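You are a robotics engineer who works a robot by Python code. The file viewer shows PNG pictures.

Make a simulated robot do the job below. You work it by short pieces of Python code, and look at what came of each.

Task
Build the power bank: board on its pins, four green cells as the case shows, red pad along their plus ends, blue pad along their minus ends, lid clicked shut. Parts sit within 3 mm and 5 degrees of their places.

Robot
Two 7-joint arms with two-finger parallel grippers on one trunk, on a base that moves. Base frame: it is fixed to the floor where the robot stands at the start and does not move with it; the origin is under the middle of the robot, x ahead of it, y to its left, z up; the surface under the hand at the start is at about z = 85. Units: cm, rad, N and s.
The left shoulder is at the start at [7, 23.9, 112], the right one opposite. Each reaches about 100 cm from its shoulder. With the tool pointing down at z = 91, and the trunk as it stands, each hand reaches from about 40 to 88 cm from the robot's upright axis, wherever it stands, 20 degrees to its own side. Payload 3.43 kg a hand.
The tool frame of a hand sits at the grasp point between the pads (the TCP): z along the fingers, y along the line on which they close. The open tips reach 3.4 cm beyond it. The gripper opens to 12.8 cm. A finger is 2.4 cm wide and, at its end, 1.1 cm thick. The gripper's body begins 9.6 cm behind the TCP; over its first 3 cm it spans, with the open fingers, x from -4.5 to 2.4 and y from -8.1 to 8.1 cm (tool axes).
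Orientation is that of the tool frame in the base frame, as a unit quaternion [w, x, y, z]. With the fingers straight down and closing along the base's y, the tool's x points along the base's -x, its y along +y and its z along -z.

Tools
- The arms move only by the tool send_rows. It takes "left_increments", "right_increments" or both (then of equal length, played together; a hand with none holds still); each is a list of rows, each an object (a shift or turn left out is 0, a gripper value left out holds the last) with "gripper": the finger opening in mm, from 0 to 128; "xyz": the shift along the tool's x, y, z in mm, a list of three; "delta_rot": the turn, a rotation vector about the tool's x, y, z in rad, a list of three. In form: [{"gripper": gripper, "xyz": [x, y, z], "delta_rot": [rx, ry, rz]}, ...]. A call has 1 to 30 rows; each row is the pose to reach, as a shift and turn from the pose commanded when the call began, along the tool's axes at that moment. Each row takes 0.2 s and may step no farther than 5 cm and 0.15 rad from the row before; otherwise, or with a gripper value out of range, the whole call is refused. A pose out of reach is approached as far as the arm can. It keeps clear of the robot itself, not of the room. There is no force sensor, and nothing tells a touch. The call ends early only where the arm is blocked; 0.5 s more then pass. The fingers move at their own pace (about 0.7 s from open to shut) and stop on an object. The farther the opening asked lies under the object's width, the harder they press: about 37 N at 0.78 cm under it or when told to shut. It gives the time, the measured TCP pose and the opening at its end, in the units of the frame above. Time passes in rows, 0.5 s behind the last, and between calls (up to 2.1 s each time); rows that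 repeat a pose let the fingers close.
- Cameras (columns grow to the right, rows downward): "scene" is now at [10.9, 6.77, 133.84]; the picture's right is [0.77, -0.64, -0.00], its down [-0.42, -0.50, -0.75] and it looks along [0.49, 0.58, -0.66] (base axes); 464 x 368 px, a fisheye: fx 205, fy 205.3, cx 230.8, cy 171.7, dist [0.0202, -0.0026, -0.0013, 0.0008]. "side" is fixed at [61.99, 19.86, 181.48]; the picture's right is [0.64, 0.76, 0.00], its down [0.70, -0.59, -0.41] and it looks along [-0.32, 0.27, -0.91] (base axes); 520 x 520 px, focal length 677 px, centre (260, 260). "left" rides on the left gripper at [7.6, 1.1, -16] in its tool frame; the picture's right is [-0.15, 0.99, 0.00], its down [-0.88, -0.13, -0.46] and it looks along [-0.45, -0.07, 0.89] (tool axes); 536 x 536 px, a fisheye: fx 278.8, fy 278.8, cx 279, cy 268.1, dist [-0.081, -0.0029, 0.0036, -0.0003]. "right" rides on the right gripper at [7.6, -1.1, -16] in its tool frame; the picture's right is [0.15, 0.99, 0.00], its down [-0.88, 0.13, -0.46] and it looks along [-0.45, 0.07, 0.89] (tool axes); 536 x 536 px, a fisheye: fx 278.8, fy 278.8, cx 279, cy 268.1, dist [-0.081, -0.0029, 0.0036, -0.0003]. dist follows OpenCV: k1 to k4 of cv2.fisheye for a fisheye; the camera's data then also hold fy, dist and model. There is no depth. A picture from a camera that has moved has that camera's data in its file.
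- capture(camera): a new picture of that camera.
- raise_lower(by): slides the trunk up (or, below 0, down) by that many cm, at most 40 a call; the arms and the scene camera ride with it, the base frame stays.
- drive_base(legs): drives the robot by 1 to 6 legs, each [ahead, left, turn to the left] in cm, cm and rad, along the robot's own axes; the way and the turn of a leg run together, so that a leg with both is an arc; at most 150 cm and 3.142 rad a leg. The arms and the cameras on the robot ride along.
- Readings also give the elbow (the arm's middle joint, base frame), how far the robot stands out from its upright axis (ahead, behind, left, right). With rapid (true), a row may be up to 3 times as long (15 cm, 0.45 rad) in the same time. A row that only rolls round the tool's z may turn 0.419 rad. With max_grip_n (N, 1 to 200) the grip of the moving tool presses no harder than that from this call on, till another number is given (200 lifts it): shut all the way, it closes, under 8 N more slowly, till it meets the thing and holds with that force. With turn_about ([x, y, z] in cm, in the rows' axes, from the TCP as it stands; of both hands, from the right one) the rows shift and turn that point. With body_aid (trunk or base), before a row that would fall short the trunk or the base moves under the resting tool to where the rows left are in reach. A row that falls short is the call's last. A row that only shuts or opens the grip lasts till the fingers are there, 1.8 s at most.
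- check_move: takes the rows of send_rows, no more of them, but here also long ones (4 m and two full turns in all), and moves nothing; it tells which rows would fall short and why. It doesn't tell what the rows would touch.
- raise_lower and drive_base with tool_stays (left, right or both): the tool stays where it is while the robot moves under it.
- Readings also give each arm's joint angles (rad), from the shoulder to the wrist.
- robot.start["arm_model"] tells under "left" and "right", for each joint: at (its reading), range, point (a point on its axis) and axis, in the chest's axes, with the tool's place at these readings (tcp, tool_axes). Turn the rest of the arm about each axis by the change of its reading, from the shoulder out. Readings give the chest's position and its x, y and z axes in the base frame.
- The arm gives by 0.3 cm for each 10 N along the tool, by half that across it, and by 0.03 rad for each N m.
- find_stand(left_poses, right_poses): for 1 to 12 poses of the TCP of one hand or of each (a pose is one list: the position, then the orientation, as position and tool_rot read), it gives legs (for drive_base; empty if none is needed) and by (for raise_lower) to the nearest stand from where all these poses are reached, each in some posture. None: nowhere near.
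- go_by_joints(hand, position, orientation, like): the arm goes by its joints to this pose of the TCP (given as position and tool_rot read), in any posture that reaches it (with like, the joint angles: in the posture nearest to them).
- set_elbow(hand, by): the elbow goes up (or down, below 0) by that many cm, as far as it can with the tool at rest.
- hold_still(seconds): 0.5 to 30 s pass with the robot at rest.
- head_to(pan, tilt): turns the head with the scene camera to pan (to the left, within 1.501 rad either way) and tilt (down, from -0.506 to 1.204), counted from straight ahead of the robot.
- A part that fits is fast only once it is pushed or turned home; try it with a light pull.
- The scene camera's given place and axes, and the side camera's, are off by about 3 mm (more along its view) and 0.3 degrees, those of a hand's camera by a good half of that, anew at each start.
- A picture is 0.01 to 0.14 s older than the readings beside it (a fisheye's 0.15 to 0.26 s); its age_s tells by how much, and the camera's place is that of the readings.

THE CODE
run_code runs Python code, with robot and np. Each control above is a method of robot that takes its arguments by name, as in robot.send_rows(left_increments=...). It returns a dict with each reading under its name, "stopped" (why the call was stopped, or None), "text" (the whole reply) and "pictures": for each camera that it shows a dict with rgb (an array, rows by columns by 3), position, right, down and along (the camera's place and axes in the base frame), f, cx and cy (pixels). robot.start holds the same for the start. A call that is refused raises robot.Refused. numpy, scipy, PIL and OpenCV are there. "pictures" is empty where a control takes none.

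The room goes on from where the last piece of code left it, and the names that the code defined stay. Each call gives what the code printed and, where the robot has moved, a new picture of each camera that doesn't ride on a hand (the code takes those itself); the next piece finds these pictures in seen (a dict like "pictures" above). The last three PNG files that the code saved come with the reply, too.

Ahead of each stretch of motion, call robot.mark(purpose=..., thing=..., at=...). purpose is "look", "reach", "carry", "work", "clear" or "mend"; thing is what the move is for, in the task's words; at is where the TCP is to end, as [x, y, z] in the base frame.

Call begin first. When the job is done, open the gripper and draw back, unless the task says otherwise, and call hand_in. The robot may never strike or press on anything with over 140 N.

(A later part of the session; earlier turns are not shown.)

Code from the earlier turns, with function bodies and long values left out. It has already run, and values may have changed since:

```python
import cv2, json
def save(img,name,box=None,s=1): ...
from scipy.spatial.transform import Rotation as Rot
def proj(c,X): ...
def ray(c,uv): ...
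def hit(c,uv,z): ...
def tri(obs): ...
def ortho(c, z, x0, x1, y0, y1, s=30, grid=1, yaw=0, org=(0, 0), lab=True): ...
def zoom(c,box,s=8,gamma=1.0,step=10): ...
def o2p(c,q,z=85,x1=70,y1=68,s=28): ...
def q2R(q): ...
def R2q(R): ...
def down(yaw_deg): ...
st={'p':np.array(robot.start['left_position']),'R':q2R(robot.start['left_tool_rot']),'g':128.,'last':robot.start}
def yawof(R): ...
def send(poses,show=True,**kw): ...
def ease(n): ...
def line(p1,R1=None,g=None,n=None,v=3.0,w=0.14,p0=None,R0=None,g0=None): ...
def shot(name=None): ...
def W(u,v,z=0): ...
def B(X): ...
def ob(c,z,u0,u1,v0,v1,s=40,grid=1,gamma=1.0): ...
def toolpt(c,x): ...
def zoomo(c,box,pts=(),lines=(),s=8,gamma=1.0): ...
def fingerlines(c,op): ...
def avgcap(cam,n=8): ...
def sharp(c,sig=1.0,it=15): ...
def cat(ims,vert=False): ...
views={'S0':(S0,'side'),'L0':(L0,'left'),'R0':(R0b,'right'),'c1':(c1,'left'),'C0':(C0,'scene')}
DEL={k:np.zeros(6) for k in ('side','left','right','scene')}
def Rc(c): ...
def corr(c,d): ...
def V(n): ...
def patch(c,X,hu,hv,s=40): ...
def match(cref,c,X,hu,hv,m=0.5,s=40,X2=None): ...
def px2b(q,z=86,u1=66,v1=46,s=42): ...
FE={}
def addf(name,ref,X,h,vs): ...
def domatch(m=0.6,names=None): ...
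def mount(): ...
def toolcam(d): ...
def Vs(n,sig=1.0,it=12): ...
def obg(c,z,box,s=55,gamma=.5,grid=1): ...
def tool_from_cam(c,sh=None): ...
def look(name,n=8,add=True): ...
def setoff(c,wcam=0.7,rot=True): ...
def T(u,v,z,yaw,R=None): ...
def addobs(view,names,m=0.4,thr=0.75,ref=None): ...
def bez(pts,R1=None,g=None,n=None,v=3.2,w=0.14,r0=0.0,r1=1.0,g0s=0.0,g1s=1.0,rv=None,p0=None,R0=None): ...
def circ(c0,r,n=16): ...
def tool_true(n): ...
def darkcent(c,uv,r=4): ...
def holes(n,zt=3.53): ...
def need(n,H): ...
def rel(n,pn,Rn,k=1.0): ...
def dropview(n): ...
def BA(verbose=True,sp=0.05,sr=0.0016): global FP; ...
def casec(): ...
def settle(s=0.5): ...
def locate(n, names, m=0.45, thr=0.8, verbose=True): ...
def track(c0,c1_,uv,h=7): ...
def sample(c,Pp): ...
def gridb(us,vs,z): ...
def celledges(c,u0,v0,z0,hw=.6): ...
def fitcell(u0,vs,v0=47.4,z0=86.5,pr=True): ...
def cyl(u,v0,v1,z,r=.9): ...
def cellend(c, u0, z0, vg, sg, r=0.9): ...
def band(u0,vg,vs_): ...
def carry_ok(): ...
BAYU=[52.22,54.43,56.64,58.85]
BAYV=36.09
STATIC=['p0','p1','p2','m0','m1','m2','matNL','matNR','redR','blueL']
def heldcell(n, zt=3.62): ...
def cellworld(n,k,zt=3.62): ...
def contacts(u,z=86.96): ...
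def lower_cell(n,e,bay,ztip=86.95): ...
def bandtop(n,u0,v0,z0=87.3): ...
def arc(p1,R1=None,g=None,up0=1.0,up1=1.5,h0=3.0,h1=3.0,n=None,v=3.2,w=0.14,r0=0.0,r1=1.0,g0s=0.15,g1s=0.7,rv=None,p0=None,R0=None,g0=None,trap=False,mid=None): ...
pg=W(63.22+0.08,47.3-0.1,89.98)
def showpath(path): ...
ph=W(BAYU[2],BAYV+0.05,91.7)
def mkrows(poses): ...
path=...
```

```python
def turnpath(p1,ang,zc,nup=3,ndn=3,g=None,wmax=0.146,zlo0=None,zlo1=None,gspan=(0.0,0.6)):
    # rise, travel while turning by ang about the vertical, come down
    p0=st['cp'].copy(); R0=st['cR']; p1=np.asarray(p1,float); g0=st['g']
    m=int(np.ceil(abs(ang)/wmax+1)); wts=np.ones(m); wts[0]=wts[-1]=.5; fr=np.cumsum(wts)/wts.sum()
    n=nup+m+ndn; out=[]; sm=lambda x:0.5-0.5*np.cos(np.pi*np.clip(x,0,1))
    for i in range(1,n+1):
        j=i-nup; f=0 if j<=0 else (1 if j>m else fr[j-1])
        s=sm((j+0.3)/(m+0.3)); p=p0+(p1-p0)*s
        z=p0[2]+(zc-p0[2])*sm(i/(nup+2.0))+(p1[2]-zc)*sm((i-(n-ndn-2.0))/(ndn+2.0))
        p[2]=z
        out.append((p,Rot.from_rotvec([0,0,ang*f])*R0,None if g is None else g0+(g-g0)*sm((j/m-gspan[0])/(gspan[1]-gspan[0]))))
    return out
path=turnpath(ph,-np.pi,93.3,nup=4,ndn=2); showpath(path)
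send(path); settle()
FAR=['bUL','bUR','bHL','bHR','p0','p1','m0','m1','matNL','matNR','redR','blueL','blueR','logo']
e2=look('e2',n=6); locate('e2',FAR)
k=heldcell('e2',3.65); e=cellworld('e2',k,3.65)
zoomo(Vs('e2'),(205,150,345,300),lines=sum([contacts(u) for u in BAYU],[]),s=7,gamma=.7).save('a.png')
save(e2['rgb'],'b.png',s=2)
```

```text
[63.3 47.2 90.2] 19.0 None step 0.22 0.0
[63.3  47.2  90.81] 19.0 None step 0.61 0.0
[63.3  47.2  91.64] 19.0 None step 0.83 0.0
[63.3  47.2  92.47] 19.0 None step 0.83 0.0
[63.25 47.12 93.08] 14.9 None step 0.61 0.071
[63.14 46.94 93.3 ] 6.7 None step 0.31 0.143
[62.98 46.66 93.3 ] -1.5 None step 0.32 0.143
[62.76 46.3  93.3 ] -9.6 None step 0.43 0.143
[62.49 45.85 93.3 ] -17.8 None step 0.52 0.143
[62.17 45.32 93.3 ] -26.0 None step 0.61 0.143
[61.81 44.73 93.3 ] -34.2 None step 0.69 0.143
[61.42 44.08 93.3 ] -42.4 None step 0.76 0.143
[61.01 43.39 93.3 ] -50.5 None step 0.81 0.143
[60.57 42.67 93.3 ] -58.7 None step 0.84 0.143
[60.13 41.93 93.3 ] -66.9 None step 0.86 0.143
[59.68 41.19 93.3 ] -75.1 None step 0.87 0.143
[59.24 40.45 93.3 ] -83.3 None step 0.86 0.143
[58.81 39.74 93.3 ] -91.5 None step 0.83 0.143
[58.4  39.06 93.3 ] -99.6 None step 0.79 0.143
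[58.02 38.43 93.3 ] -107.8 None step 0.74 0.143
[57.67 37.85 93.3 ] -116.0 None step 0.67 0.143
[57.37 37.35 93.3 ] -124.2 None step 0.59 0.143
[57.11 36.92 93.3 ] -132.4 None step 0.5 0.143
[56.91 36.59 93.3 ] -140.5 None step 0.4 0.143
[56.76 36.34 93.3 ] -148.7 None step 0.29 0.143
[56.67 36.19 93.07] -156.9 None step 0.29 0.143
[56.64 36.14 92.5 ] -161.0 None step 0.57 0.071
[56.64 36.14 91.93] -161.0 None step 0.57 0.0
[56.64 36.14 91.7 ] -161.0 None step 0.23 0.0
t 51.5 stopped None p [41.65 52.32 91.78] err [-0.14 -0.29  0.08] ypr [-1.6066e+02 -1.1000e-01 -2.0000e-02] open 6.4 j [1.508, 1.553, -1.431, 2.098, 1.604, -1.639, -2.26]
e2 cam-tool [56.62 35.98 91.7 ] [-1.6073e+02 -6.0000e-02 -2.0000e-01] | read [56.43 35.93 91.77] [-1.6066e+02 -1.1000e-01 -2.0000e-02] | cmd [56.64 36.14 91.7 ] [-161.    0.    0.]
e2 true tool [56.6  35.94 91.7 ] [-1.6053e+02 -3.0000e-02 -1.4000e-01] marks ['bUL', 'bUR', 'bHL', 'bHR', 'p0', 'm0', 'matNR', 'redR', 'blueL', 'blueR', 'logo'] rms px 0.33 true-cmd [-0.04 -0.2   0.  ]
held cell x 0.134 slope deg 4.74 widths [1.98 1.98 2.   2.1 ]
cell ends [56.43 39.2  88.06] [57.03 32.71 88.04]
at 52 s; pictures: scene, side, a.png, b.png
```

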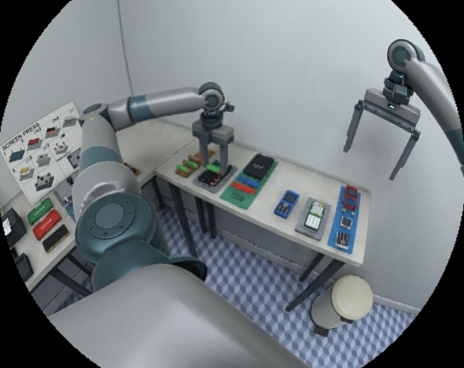

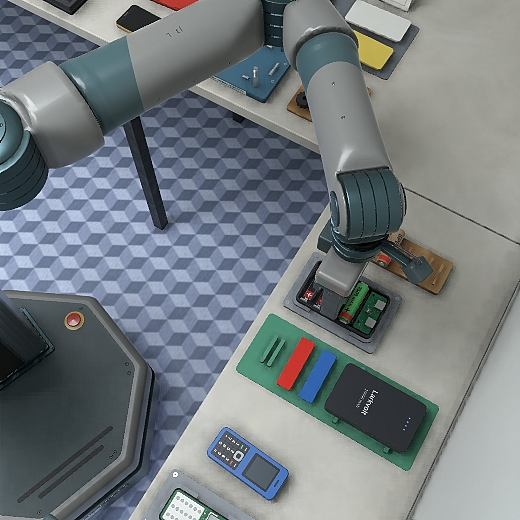

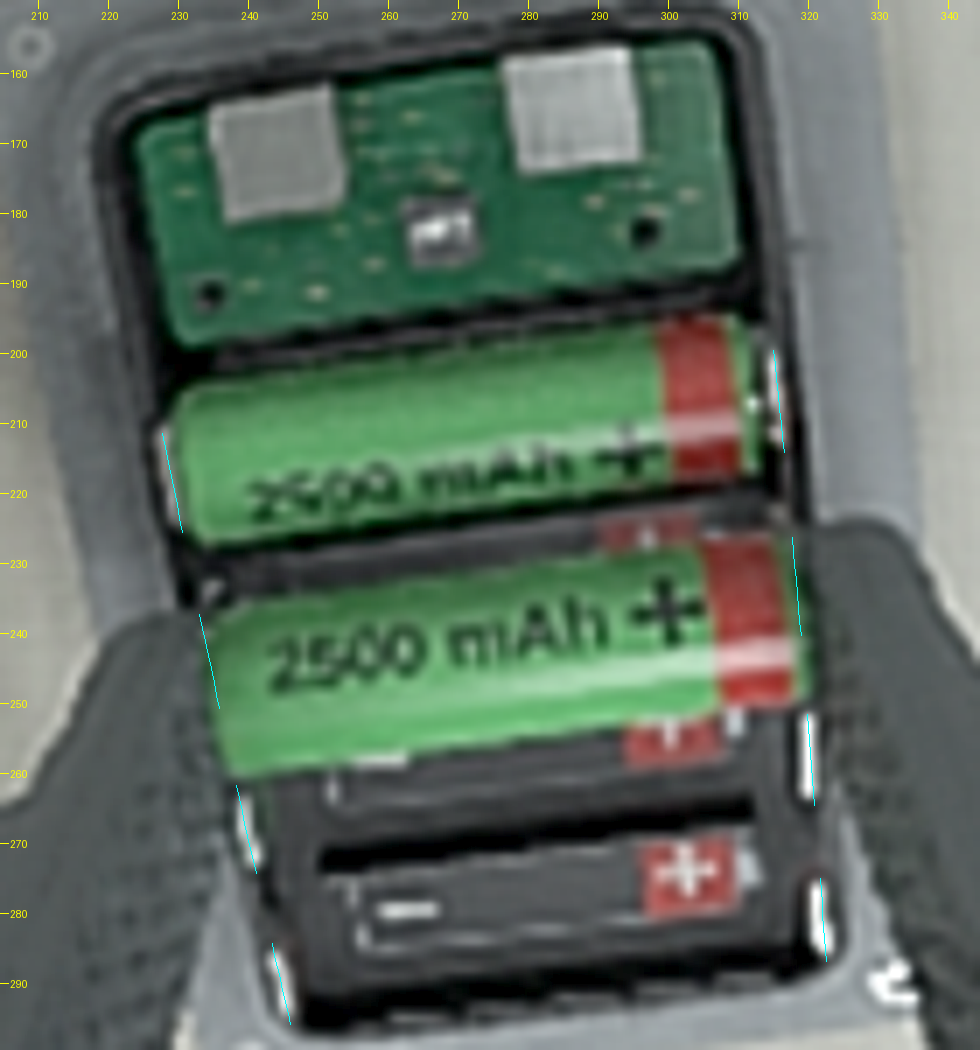

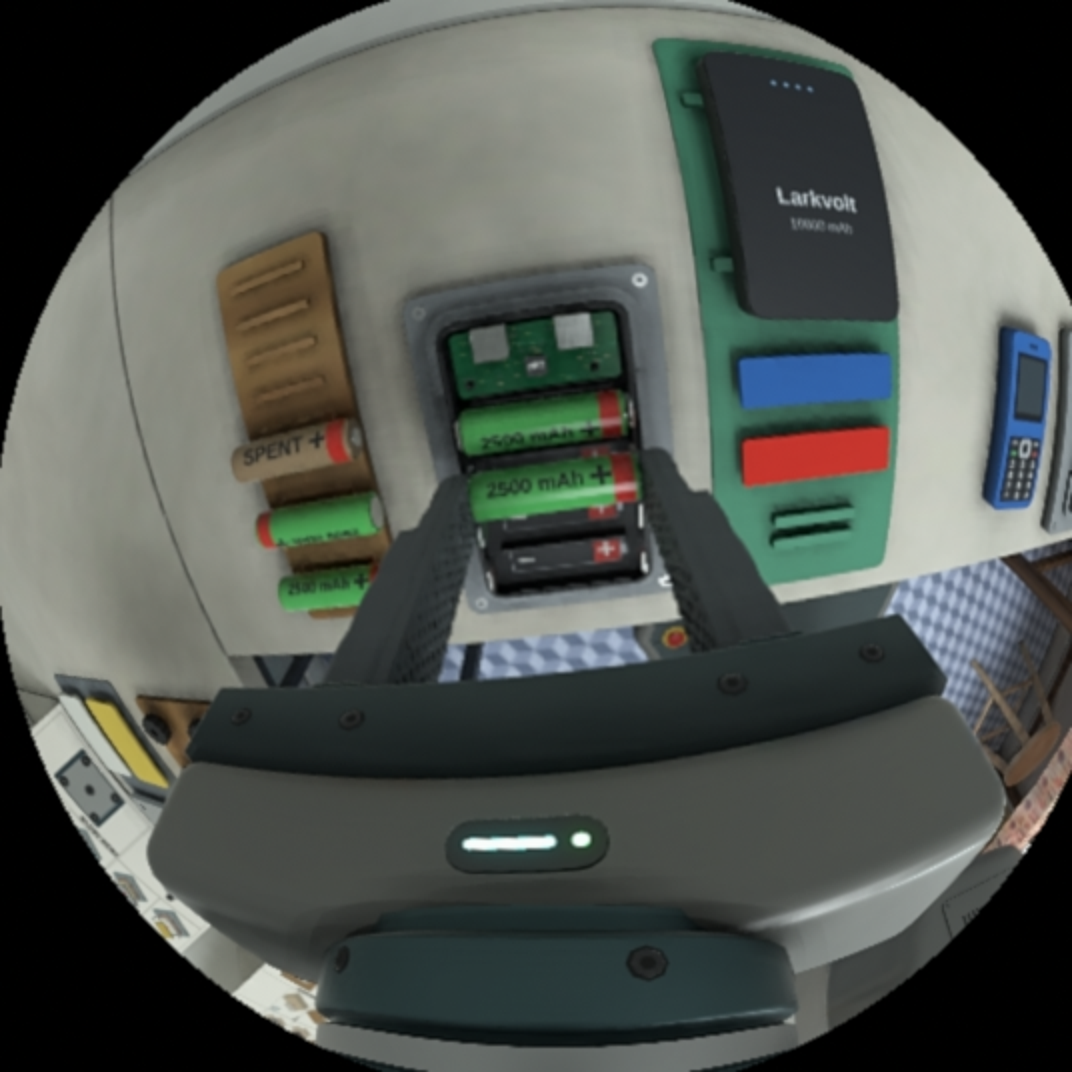

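```python
import time
for n in ('d4','d5','d6','d7','d8','c5'): dropview(n)
t=time.time(); BA(['p0','p3','m0','m3','matNL','blueL','blueR','redR','bUL','bUR','bHL','bHR','logo']); print(time.time()-t)
def heldcell(n,zt=3.62,ys=(-1.8,-.6,.6,1.8)):
    tc=toolcam(DEL['left']); tc['f32']=views[n][0]['f32']; xs=np.arange(-2,2,.02); out=[]
    for y in ys:
        X,Y=np.meshgrid(xs,np.linspace(y-.3,y+.3,9),indexing='ij'); I=sample(tc,np.stack([X,Y,np.full_like(X,zt)],-1)).mean(1)
        g=I[:,1]-.5*(I[:,0]+I[:,2]); d=np.gradient(cv2.GaussianBlur(g[:,None],(0,0),2)[:,0])
        a=np.argmax(np.where((xs<-.6)&(xs>-1.3),d,-9)); b=np.argmin(np.where((xs>.6)&(xs<1.3),d,9)); out.append((y,xs[a],xs[b]))
    o=np.array(out); k=np.polyfit(o[:,0],o[:,1:].mean(1),1); print('held cell x',k[1].round(3),'slope deg',np.degrees(k[0]).round(2),'widths',(o[:,2]-o[:,1]).round(2)); return k
k=heldcell('e2',3.65); e=cellworld('e2',k,3.65)
ob(Vs('e2'),86.96,50,64.5,31,41,s=75,gamma=.7,grid=.5).save('a.png')
```

```text
left [ 0.1098 -0.1992 -0.436   0.0034  0.0016 -0.0009] [0.0287 0.0435 0.082  0.0015 0.0012 0.0013] fp [1.18  3.404 0.081]
d3 [58.93 36.04 91.81] [19.15 -0.25 -0.05] vs cam [-0.03  0.07  0.01] [ 0.03 -0.06  0.01] vs read [0.06 0.04 0.  ] [-0.02  0.09  0.03]
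e1 [63.24 47.15 90.14] [18.87 -0.32 -0.02] vs cam [-0.05 -0.04  0.05] [ 0.04 -0.02 -0.09] vs read [-0.03 -0.1  -0.05] [ 0.03  0.03 -0.02]
e2 [56.56 35.95 91.71] [-1.606e+02 -7.000e-02 -1.200e-01] vs cam [-0.06 -0.04  0.01] [-0.08 -0.01  0.13] vs read [ 0.13  0.02 -0.06] [ 0.11 -0.    0.06]
p0 [52.29 34.26 85.55] [0.03 0.02 0.09] 11 maxres 0.19
p3 [58.89 34.26 85.55] [0.03 0.02 0.09] 7 maxres 0.19
m0 [52.25 37.93 85.55] [0.03 0.02 0.09] 11 maxres 0.29
m3 [58.82 37.96 85.55] [0.03 0.02 0.09] 8 maxres 0.39
redR [55.99 19.89 85.78] [0.04 0.04 0.09] 8 maxres 0.27
blueR [59.46 19.88 85.82] [0.04 0.04 0.09] 5 maxres 0.6
blueL [59.45 27.8  85.88] [0.03 0.03 0.09] 10 maxres 0.72
matNL [48.88 28.84 84.76] [0.03 0.03 0.09] 10 maxres 0.57
logo [67.58 23.92 87.19] [0.04 0.04 0.1 ] 4 maxres 0.13
bUL [62.39 37.68 87.02] [0.03 0.03 0.09] 4 maxres 0.14
bUR [62.4  34.49 87.  ] [0.03 0.03 0.09] 4 maxres 0.23
bHL [60.83 38.81 86.41] [0.03 0.02 0.09] 4 maxres 0.18
bHR [60.84 33.91 86.47] [0.03 0.03 0.09] 4 maxres 0.16
9.017930507659912
held cell x 0.078 slope deg -0.43 widths [1.98 2.   2.   2.  ]
cell ends [56.63 39.2  88.07] [56.63 32.7  88.05]
at 52 s; pictures: a.png
```

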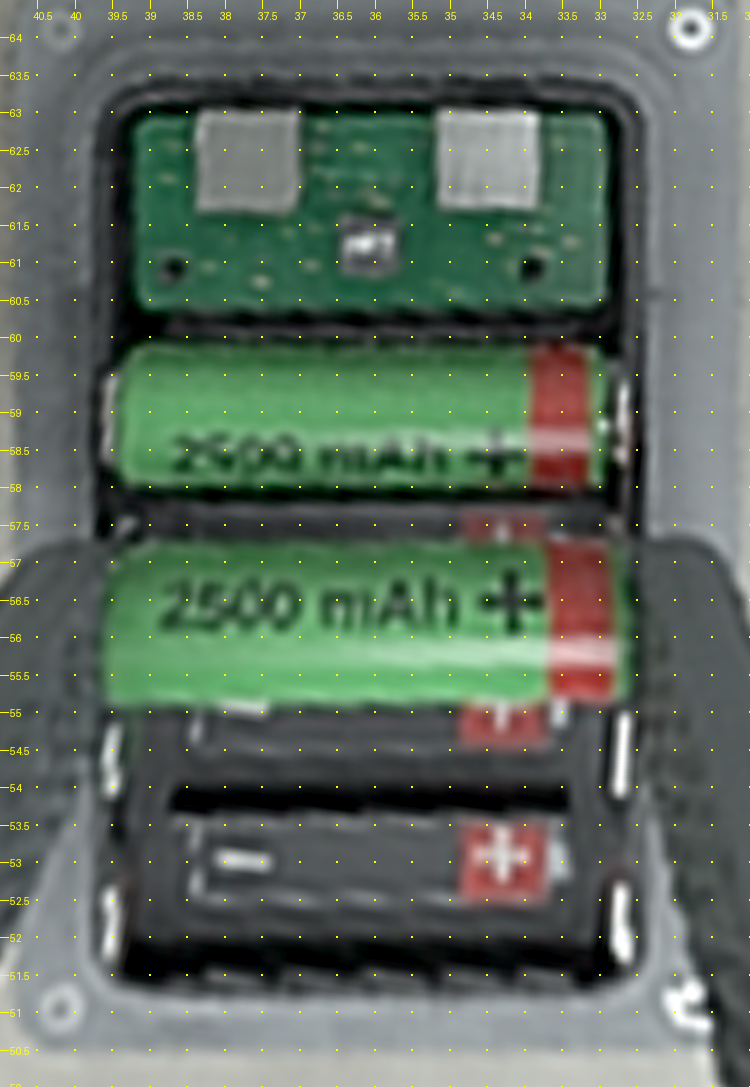

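```python
BAYU=[52.20,54.41,56.62,58.83]; BAYV=36.10
def seat_cell(n,e,bay,zgrasp):
    zstop=90.61+(zgrasp-90.08)
    send(lower_cell(n,e,bay,ztip=zstop-0.15-3.4))
    b=B(st['p']); print('stop expected',zstop,'at',b.round(2))
    if b[2]>zstop+0.18 or abs(b[1]-BAYV)>0.3: print('NOT AS EXPECTED'); return False
    return True
def press_cell(bay,zoff):
    robot.mark(purpose='work',thing='green cell',at=W(BAYU[bay],BAYV,90.9).round(1).tolist())
    R=st['cR']; p0=st['cp']+[0,0,.1]; top=p0.copy(); top[2]=91.85-zoff; low=top.copy(); low[2]=90.91-zoff-0.75
    rows=[(p0,R,76)]+line(top,R,n=2,p0=p0,R0=R)+[(top,R,40)]+line(low,R,n=5,p0=top,R0=R)+[(low,R,None)]
    send(rows); print('pressed to',B(st['p']).round(2))
if seat_cell('e2',e,2,90.14): press_cell(2,0.05)
e3=look('e3',n=4); locate('e3',['bUL','bUR','bHL','bHR','p0','m0','matNR','redR','blueL','blueR','logo'])
zoomo(Vs('e3'),(205,160,345,300),s=7,gamma=.7).save('a.png')
```

```text
shift [-0.01  0.15  0.  ] turn 0.03
t 53.5 stopped None p [41.61 52.64 90.84] err [-0.12 -0.1   0.33] ypr [-161.      0.38   -0.17] open 6.4 j [1.489, 1.559, -1.442, 2.103, 1.583, -1.611, -2.269]
stop expected 90.67 at [56.48 36.23 90.84]
t 57.0 stopped None p [41.67 52.65 90.84] err [-0.06 -0.09  0.73] ypr [-1.6111e+02  6.0000e-01 -1.3000e-01] open 4.02 j [1.477, 1.562, -1.429, 2.096, 1.583, -1.604, -2.278]
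pressed to [56.54 36.22 90.84]
e3 cam-tool [56.77 36.16 91.01] [-1.6104e+02  7.6000e-01 -9.0000e-02] | read [56.54 36.22 90.84] [-1.6111e+02  6.0000e-01 -1.3000e-01] | cmd [56.63 36.29 90.11] [-160.99    0.      0.  ]
e3 true tool [56.6  36.17 90.9 ] [-1.6098e+02  6.8000e-01 -8.0000e-02] marks ['bUL', 'bUR', 'bHL', 'p0', 'm0', 'matNR', 'redR', 'blueL', 'blueR', 'logo'] rms px 0.23 true-cmd [-0.03 -0.12  0.79]
at 57 s; pictures: scene, side, a.png
```

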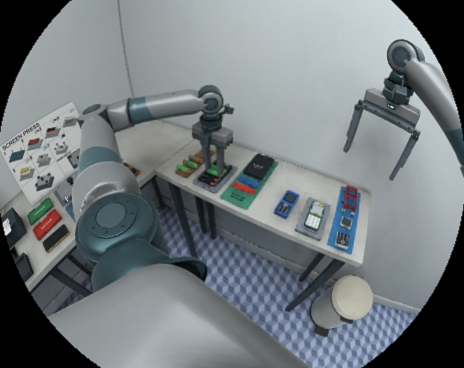

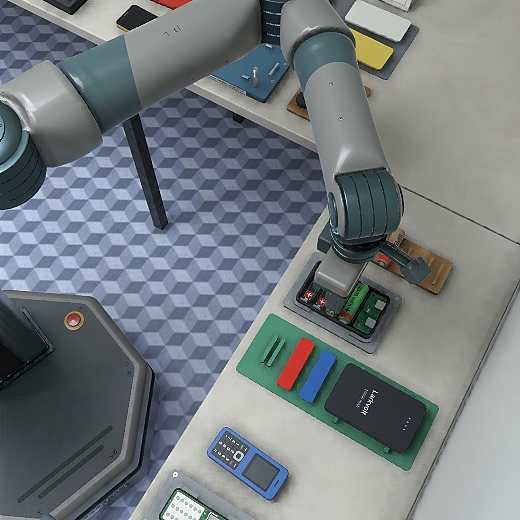

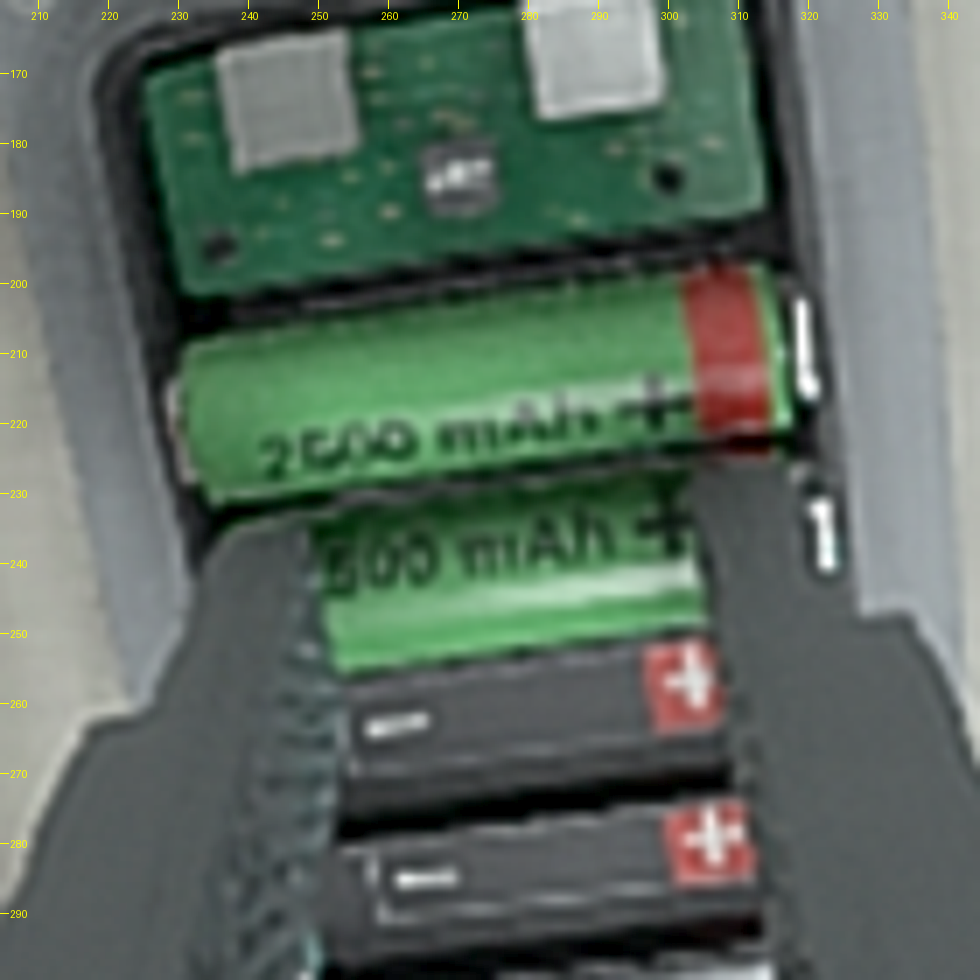

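```python
robot.mark(purpose='reach',thing='green cell',at=W(56.0,47.33,90.15).round(1).tolist())
pg=W(56.0+0.05,47.33+0.05,90.08); R=down(-161)
path=arc(pg,R,g=77,up0=1.6,up1=1.6,h0=1.8,h1=2.0,n=10,g0s=.25,g1s=.7)
showpath(path)
print(robot.check_move(left_increments=mkrows(path))['text'])
for q in path:
    b=B(q[0]); assert b[2]>91.3 or abs(b[1]-47.38)<.15 or abs(b[1]-36.29)<.15
send(path+[(pg,R,55)],max_grip_n=25)
f1=look('f1',n=4); locate('f1',['bUL','bUR','bHL','bHR','p0','m0','p1','m1','matNL','blueL','logo'])
zoomo(Vs('f1'),(205,190,345,290),s=8,gamma=.8).save('a.png')
ob(Vs('f1'),86.45,50,65,31,42,s=60,gamma=.7).save('b.png')
```

```text
[56.63 36.29 90.48] -161.0 40 step 0.37 0.0
[56.63 36.29 91.56] -161.0 40 step 1.08 0.0
[56.57 37.44 92.59] -161.0 41 step 1.54 0.0
[56.46 39.51 92.99] -161.0 49 step 2.12 0.0
[56.34 41.86 93.12] -161.0 62 step 2.35 0.0
[56.22 44.2  93.01] -161.0 73 step 2.35 0.0
[56.11 46.27 92.61] -161.0 77 step 2.12 0.0
[56.05 47.38 91.53] -161.0 77 step 1.54 0.0
[56.05 47.38 90.45] -161.0 77 step 1.08 0.0
[56.05 47.38 90.08] -161.0 77 step 0.37 0.0
every row is in reach
t 60.3 stopped None p [37.39 63.04 90.35] err [-0.18 -0.01  0.27] ypr [-161.24    0.19    0.26] open 6.42 j [1.431, 1.733, -1.412, 1.946, 1.597, -1.574, -2.597]
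f1 cam-tool [56.04 47.26 90.24] [-161.15    0.25    0.19] | read [55.88 47.43 90.35] [-161.24    0.19    0.26] | cmd [56.05 47.38 90.08] [-161.    0.    0.]
f1 true tool [55.84 47.35 90.25] [-1.6115e+02  2.6000e-01  1.5000e-01] marks ['bUL', 'bUR', 'bHL', 'bHR', 'p0', 'm0', 'p1', 'm1', 'matNL', 'logo'] rms px 0.17 true-cmd [-0.21 -0.03  0.17]
at 60 s; pictures: scene, side, a.png, b.png
```

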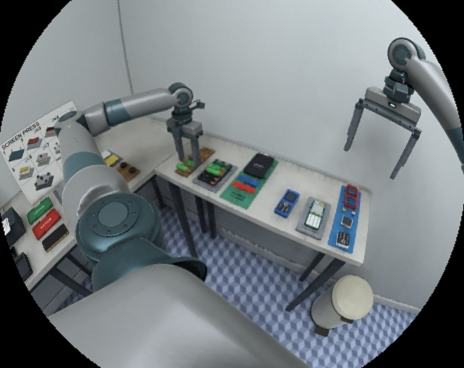

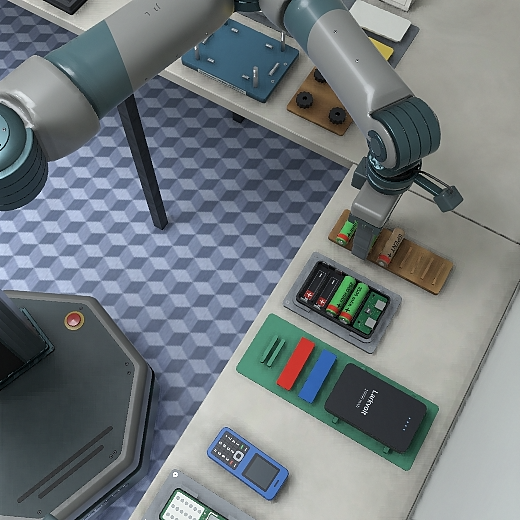

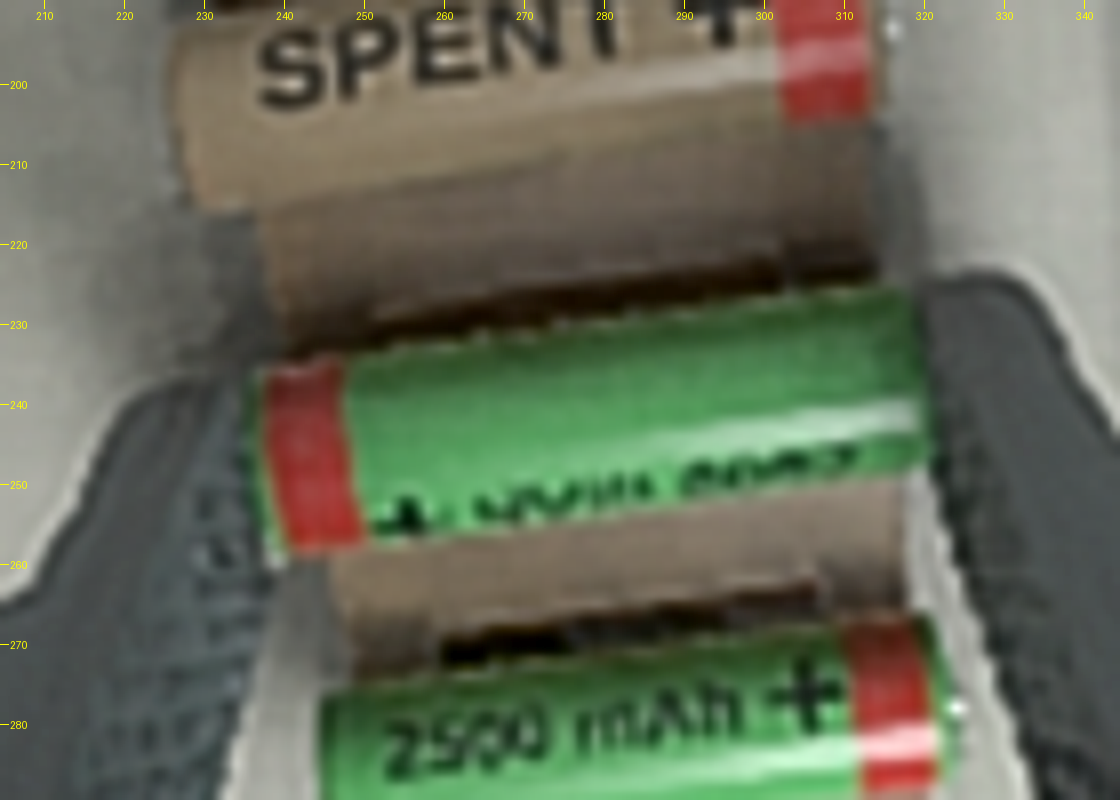

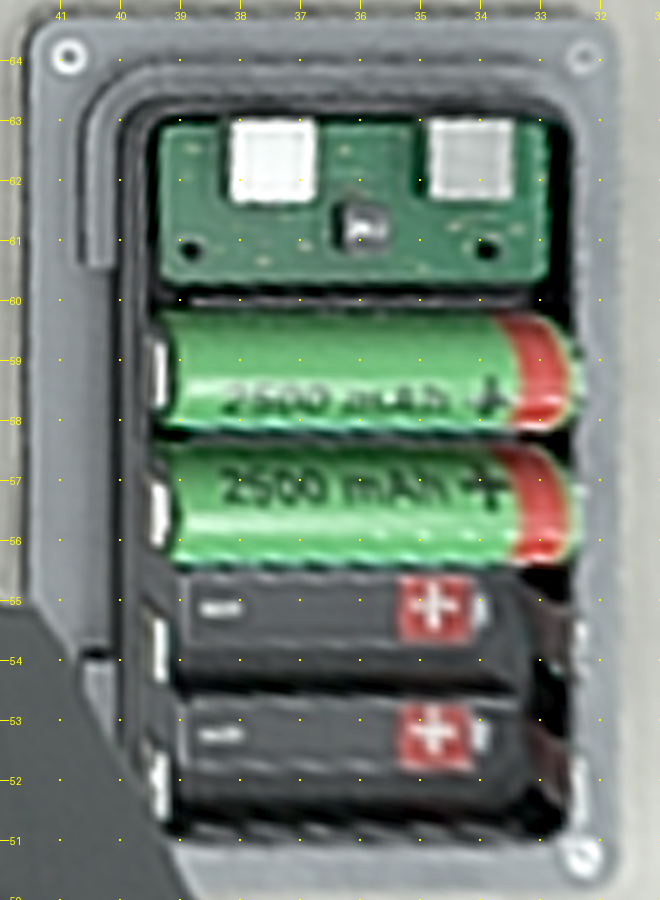

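```python
robot.mark(purpose='carry',thing='green cell',at=W(BAYU[1]+.15,BAYV,90.7).round(1).tolist())
ph=W(BAYU[1]+0.15,BAYV+0.03,91.75)
path=turnpath(ph,np.pi,93.35,nup=4,ndn=2)
send(path); settle()
NEAR=['p0','m0','bUL','bUR','bHL','bHR','matNL','matNR','redR','blueL']
f2=look('f2',n=6); locate('f2',NEAR)
k=heldcell('f2',3.76); e=cellworld('f2',k,3.76)
zoomo(Vs('f2'),(205,180,345,310),lines=sum([contacts(u) for u in BAYU],[]),s=7,gamma=.7).save('a.png')
```

```text
t 66.5 stopped None p [39.8  52.01 91.87] err [-0.02  0.09  0.12] ypr [19.   -0.11 -0.02] open 6.42 j [1.283, 1.597, -1.197, 2.159, 1.62, -1.634, 0.899]
f2 cam-tool [54.51 36.1  91.91] [19.1  -0.14 -0.12] | read [54.56 36.24 91.87] [19.   -0.23 -0.04] | cmd [54.56 36.13 91.75] [19.  0.  0.]
f2 true tool [54.45 36.1  91.83] [19.08 -0.15 -0.12] marks ['p0', 'm0', 'bUL', 'bUR', 'bHL', 'bHR', 'matNL', 'matNR', 'redR'] rms px 0.22 true-cmd [-0.11 -0.03  0.08]
held cell x 0.235 slope deg 0.1 widths [1.7  1.72 1.7  1.72]
cell ends [54.24 32.85 88.08] [54.22 39.35 88.06]
at 67 s; pictures: scene, side, a.png
```

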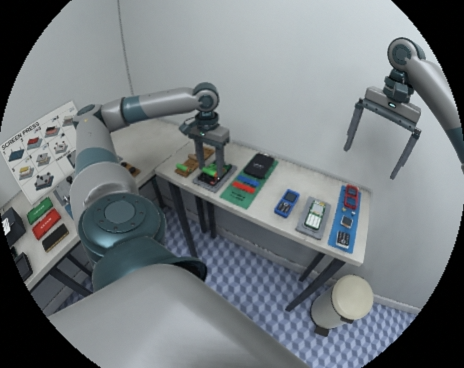

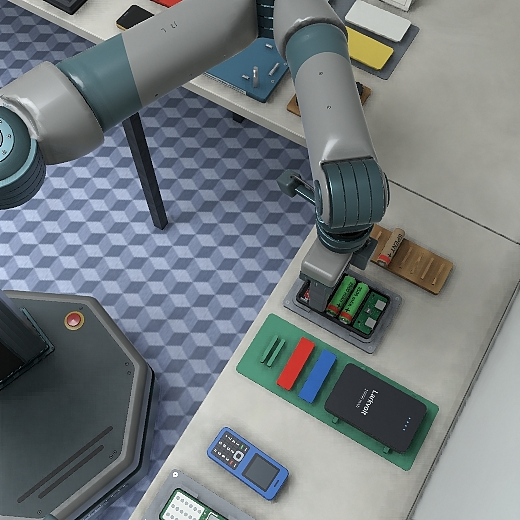

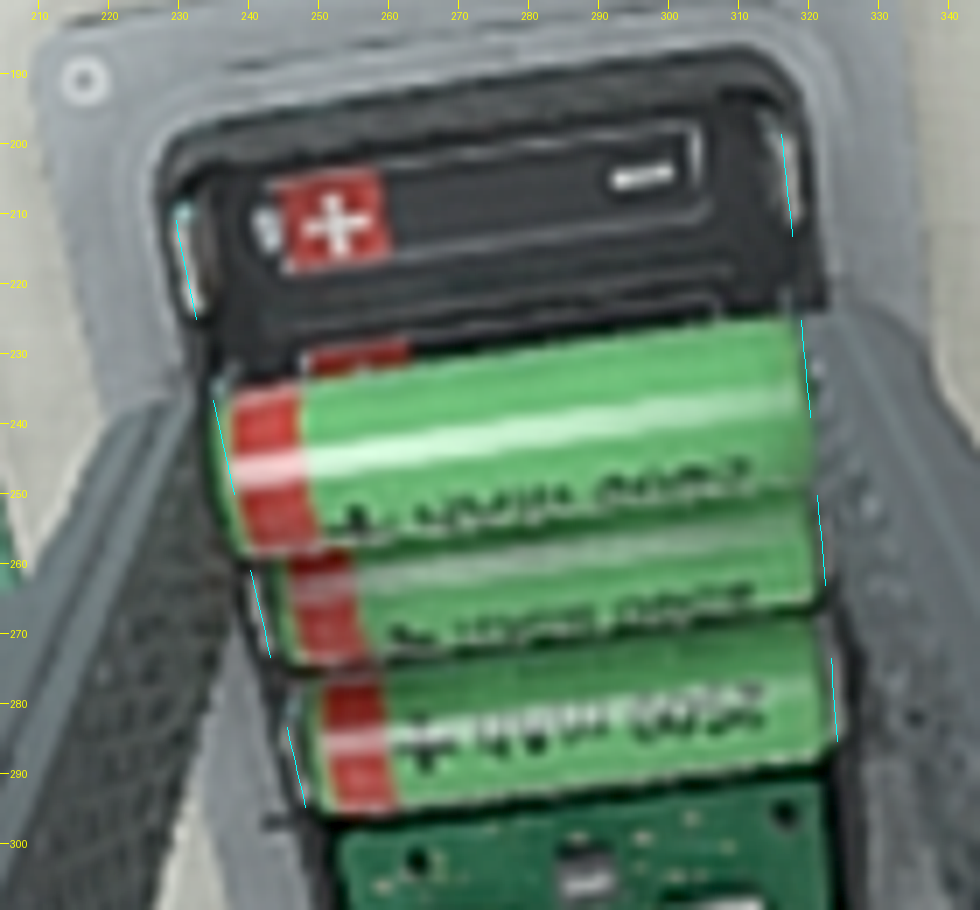

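```python
e=cellworld('f2',[0,0.14],3.76)
ok=seat_cell('f2',e,1,90.28)
if ok: press_cell(1,0.12)
f3=look('f3',n=4); locate('f3',NEAR)
zoomo(Vs('f3'),(205,180,345,310),s=7,gamma=.7).save('a.png')
```

```text
cell ends [54.33 32.85 88.08] [54.32 39.35 88.06]
shift [0.09 0.   0.  ] turn -0.08
t 68.2 stopped None p [39.81 51.91 90.83] err [-0.1  -0.05  0.25] ypr [19.   -0.21 -0.15] open 6.42 j [1.262, 1.597, -1.211, 2.157, 1.6, -1.604, 0.895]
stop expected 90.81 at [54.54 36.12 90.83]
t 71.9 stopped None p [39.91 51.75 91.18] err [ 0.   -0.21  1.14] ypr [19.11 -0.34 -0.06] open 4.0 j [1.253, 1.595, -1.201, 2.155, 1.599, -1.606, 0.895]
pressed to [54.58 35.94 91.18]
f3 cam-tool [54.57 35.99 90.98] [19.06 -0.39 -0.04] | read [54.58 35.94 91.18] [19.11 -0.34 -0.06] | cmd [54.65 36.13 90.04] [18.96  0.    0.  ]
f3 true tool [54.55 36.07 90.99] [19.14 -0.34 -0.06] marks ['p0', 'm0', 'bUL', 'bUR', 'bHR', 'matNL', 'matNR', 'redR', 'blueL'] rms px 0.32 true-cmd [-0.1  -0.06  0.95]
at 72 s; pictures: scene, side, a.png
```

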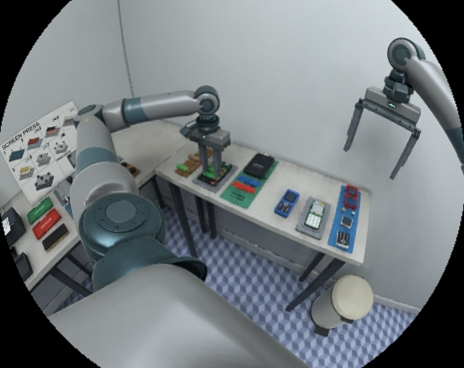

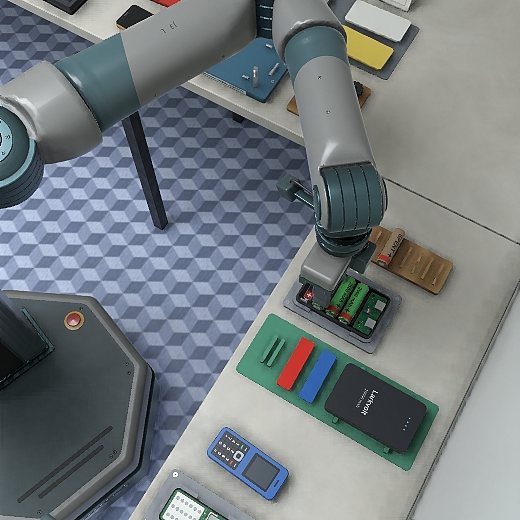

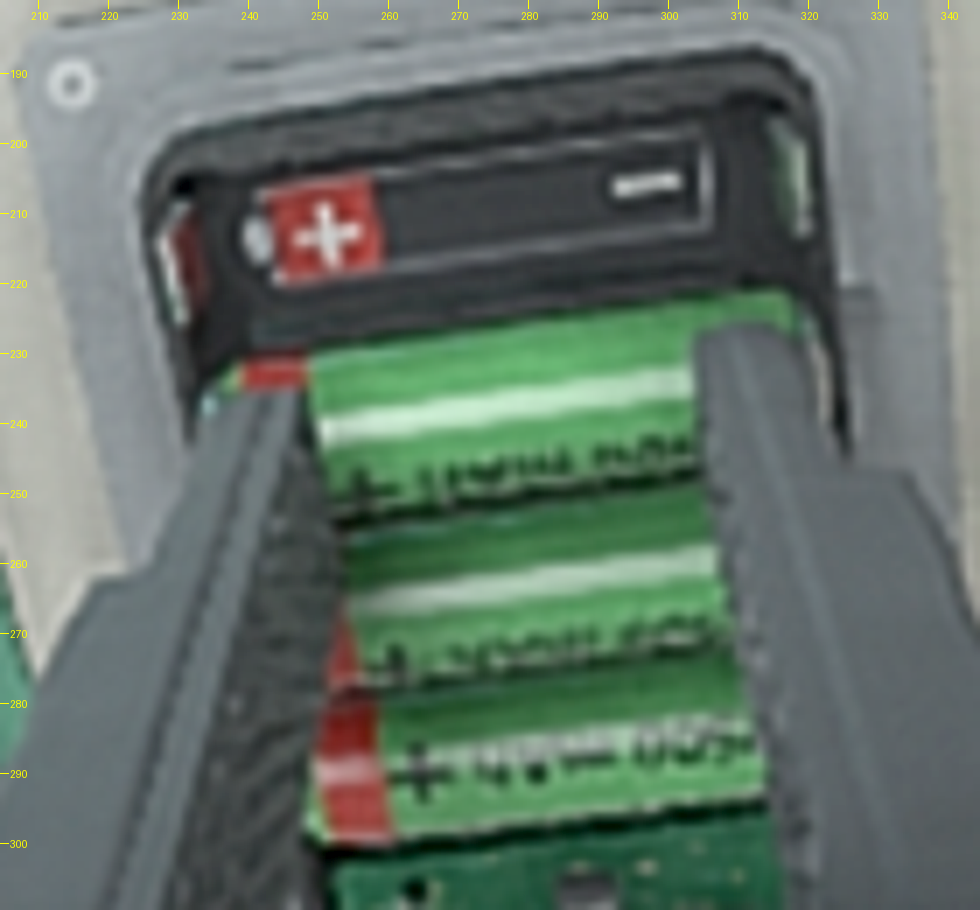

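```python
robot.mark(purpose='reach',thing='green cell',at=W(52.4,47.33,90.15).round(1).tolist())
pg=W(52.40+0.1,47.33,89.98); R=down(19)
path=arc(pg,R,g=77,up0=1.7,up1=1.6,h0=1.8,h1=2.0,n=10,g0s=.25,g1s=.7)
for q in path:
    b=B(q[0]); assert b[2]>91.3 or abs(b[1]-47.33)<.15 or abs(b[1]-36.13)<.15
send(path+[(pg,R,55)],max_grip_n=25)
g1=look('g1',n=6); locate('g1',['p0','m0','bUL','bUR','bHL','bHR','matNL','matNR'])
views['S4']=(avgcap('side',4),'side')
for u in BAYU[1:]: band(u,33.5,['S4','g1'])
zoomo(Vs('g1'),(205,190,345,290),s=8,gamma=.8).save('a.png')
cat([ob(Vs('g1'),87.35,50,65,31,42,s=55,gamma=.7),ob(V('S4'),87.35,50,65,31,42,s=55,gamma=.7)]).save('b.png')
```

```text
t 75.4 stopped None p [34.33 61.75 90.14] err [ 0.1  -0.09  0.16] ypr [19.   -0.25  0.08] open 6.4 j [1.237, 1.813, -1.276, 2.046, 1.623, -1.503, 0.572]
g1 cam-tool [52.5  47.13 90.28] [19.04 -0.19 -0.18] | read [52.56 47.21 90.14] [19.   -0.25  0.08] | cmd [52.5  47.33 89.98] [19.  0.  0.]
g1 true tool [52.54 47.23 90.19] [19.06 -0.2  -0.09] marks ['p0', 'm0', 'matNL', 'matNR'] rms px 0.08 true-cmd [ 0.04 -0.1   0.21]
54.41 band v 33.49 top z 87.35 [ 0. -0.]
56.62 band v 33.49 top z 87.36 [-0. -0.]
58.83 band v 33.50 top z 87.34 [-0. -0.]
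at 75 s; pictures: scene, side, a.png, b.png
```

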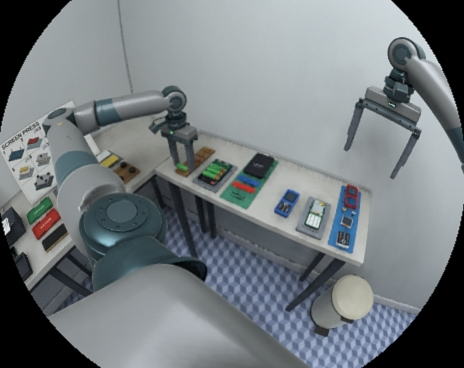

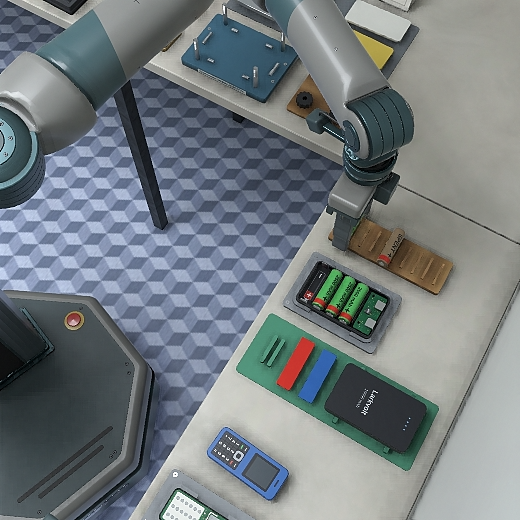

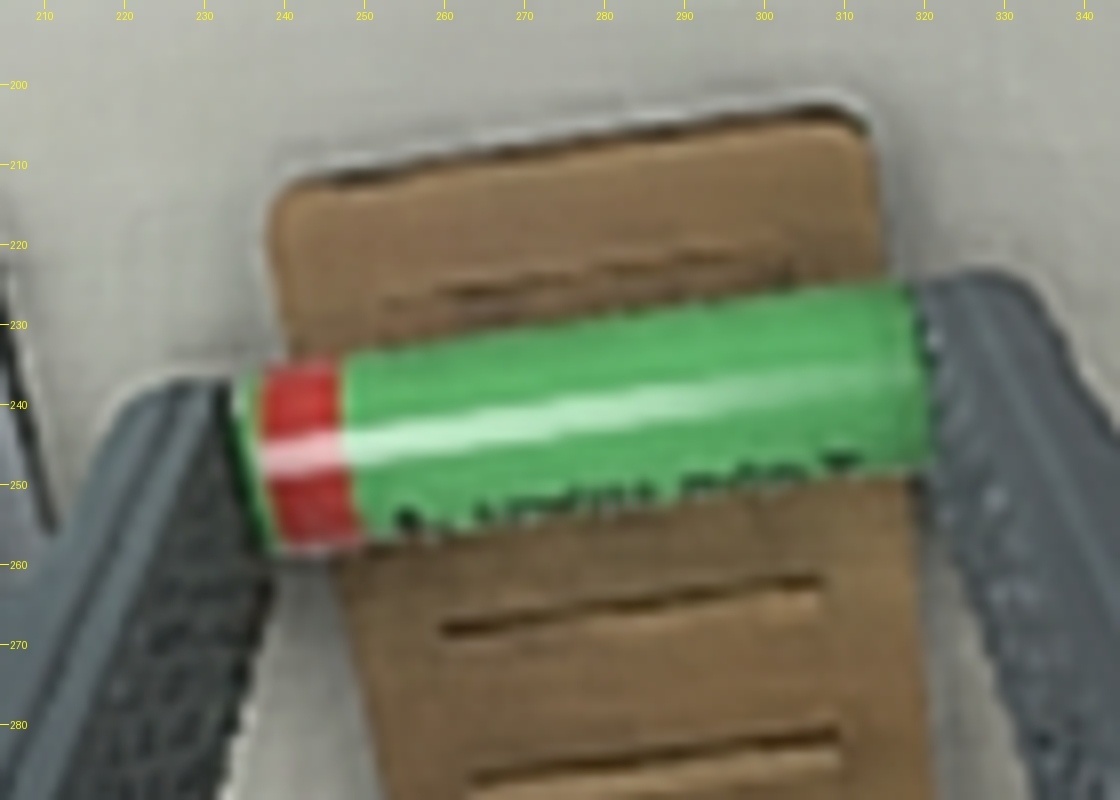

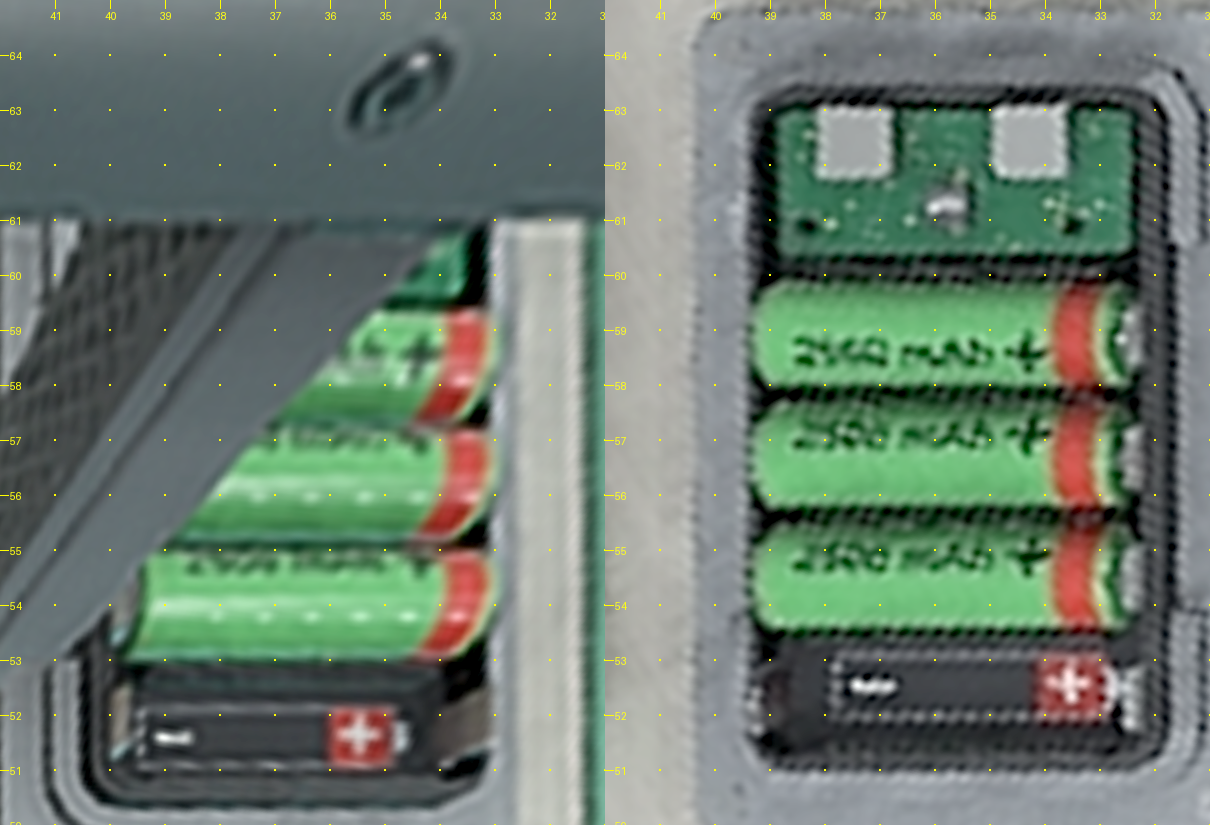

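```python
kk=heldcell('g1',3.7)
robot.mark(purpose='carry',thing='green cell',at=W(BAYU[0]+.18,BAYV,90.7).round(1).tolist())
ph=W(BAYU[0]+0.18+0.03,BAYV+0.08,91.7)
path=arc(ph,down(19),up0=2.2,up1=.5,h0=1.6,h1=1.6,n=9); showpath(path)
send(path); settle()
NEAR=['bUL','bUR','bHL','bHR','matNL','matNR','redR','blueL']
g2=look('g2',n=6); locate('g2',NEAR)
k=heldcell('g2',3.7); e=cellworld('g2',kk,3.7)
zoomo(Vs('g2'),(205,190,345,320),lines=sum([contacts(u) for u in BAYU],[]),s=7,gamma=.7).save('a.png')
```

```text
held cell x 0.235 slope deg 0.1 widths [1.78 1.74 1.86 1.78]
[52.5  47.33 90.42] 19.0 None step 0.44 0.0
[52.5  47.33 91.68] 19.0 None step 1.26 0.0
[52.49 46.21 92.94] 19.0 None step 1.69 0.0
[52.47 43.87 93.31] 19.0 None step 2.37 0.0
[52.45 41.34 93.39] 19.0 None step 2.52 0.0
[52.43 38.98 93.25] 19.0 None step 2.37 0.0
[52.42 37.08 92.89] 19.0 None step 1.93 0.0
[52.41 36.18 92.14] 19.0 None step 1.17 0.0
[52.41 36.18 91.7 ] 19.0 None step 0.44 0.0
t 77.6 stopped None p [37.85 51.36 91.88] err [0.07 0.09 0.18] ypr [19.   -0.25  0.08] open 6.4 j [1.222, 1.637, -1.143, 2.218, 1.63, -1.616, 0.918]
g2 cam-tool [52.54 36.3  91.97] [ 1.903e+01 -1.300e-01  1.000e-02] | read [52.53 36.25 91.88] [19.   -0.25  0.08] | cmd [52.41 36.18 91.7 ] [19.  0.  0.]
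g2 true tool [52.43 36.19 91.99] [18.96 -0.17  0.03] marks ['bUL', 'bUR', 'bHR', 'matNL', 'matNR', 'redR'] rms px 0.31 true-cmd [0.02 0.01 0.29]
held cell x 0.26 slope deg 0.0 widths [1.76 1.76 1.76 1.76]
cell ends [52.21 32.94 88.29] [52.21 39.44 88.3 ]
at 78 s; pictures: scene, side, a.png
```

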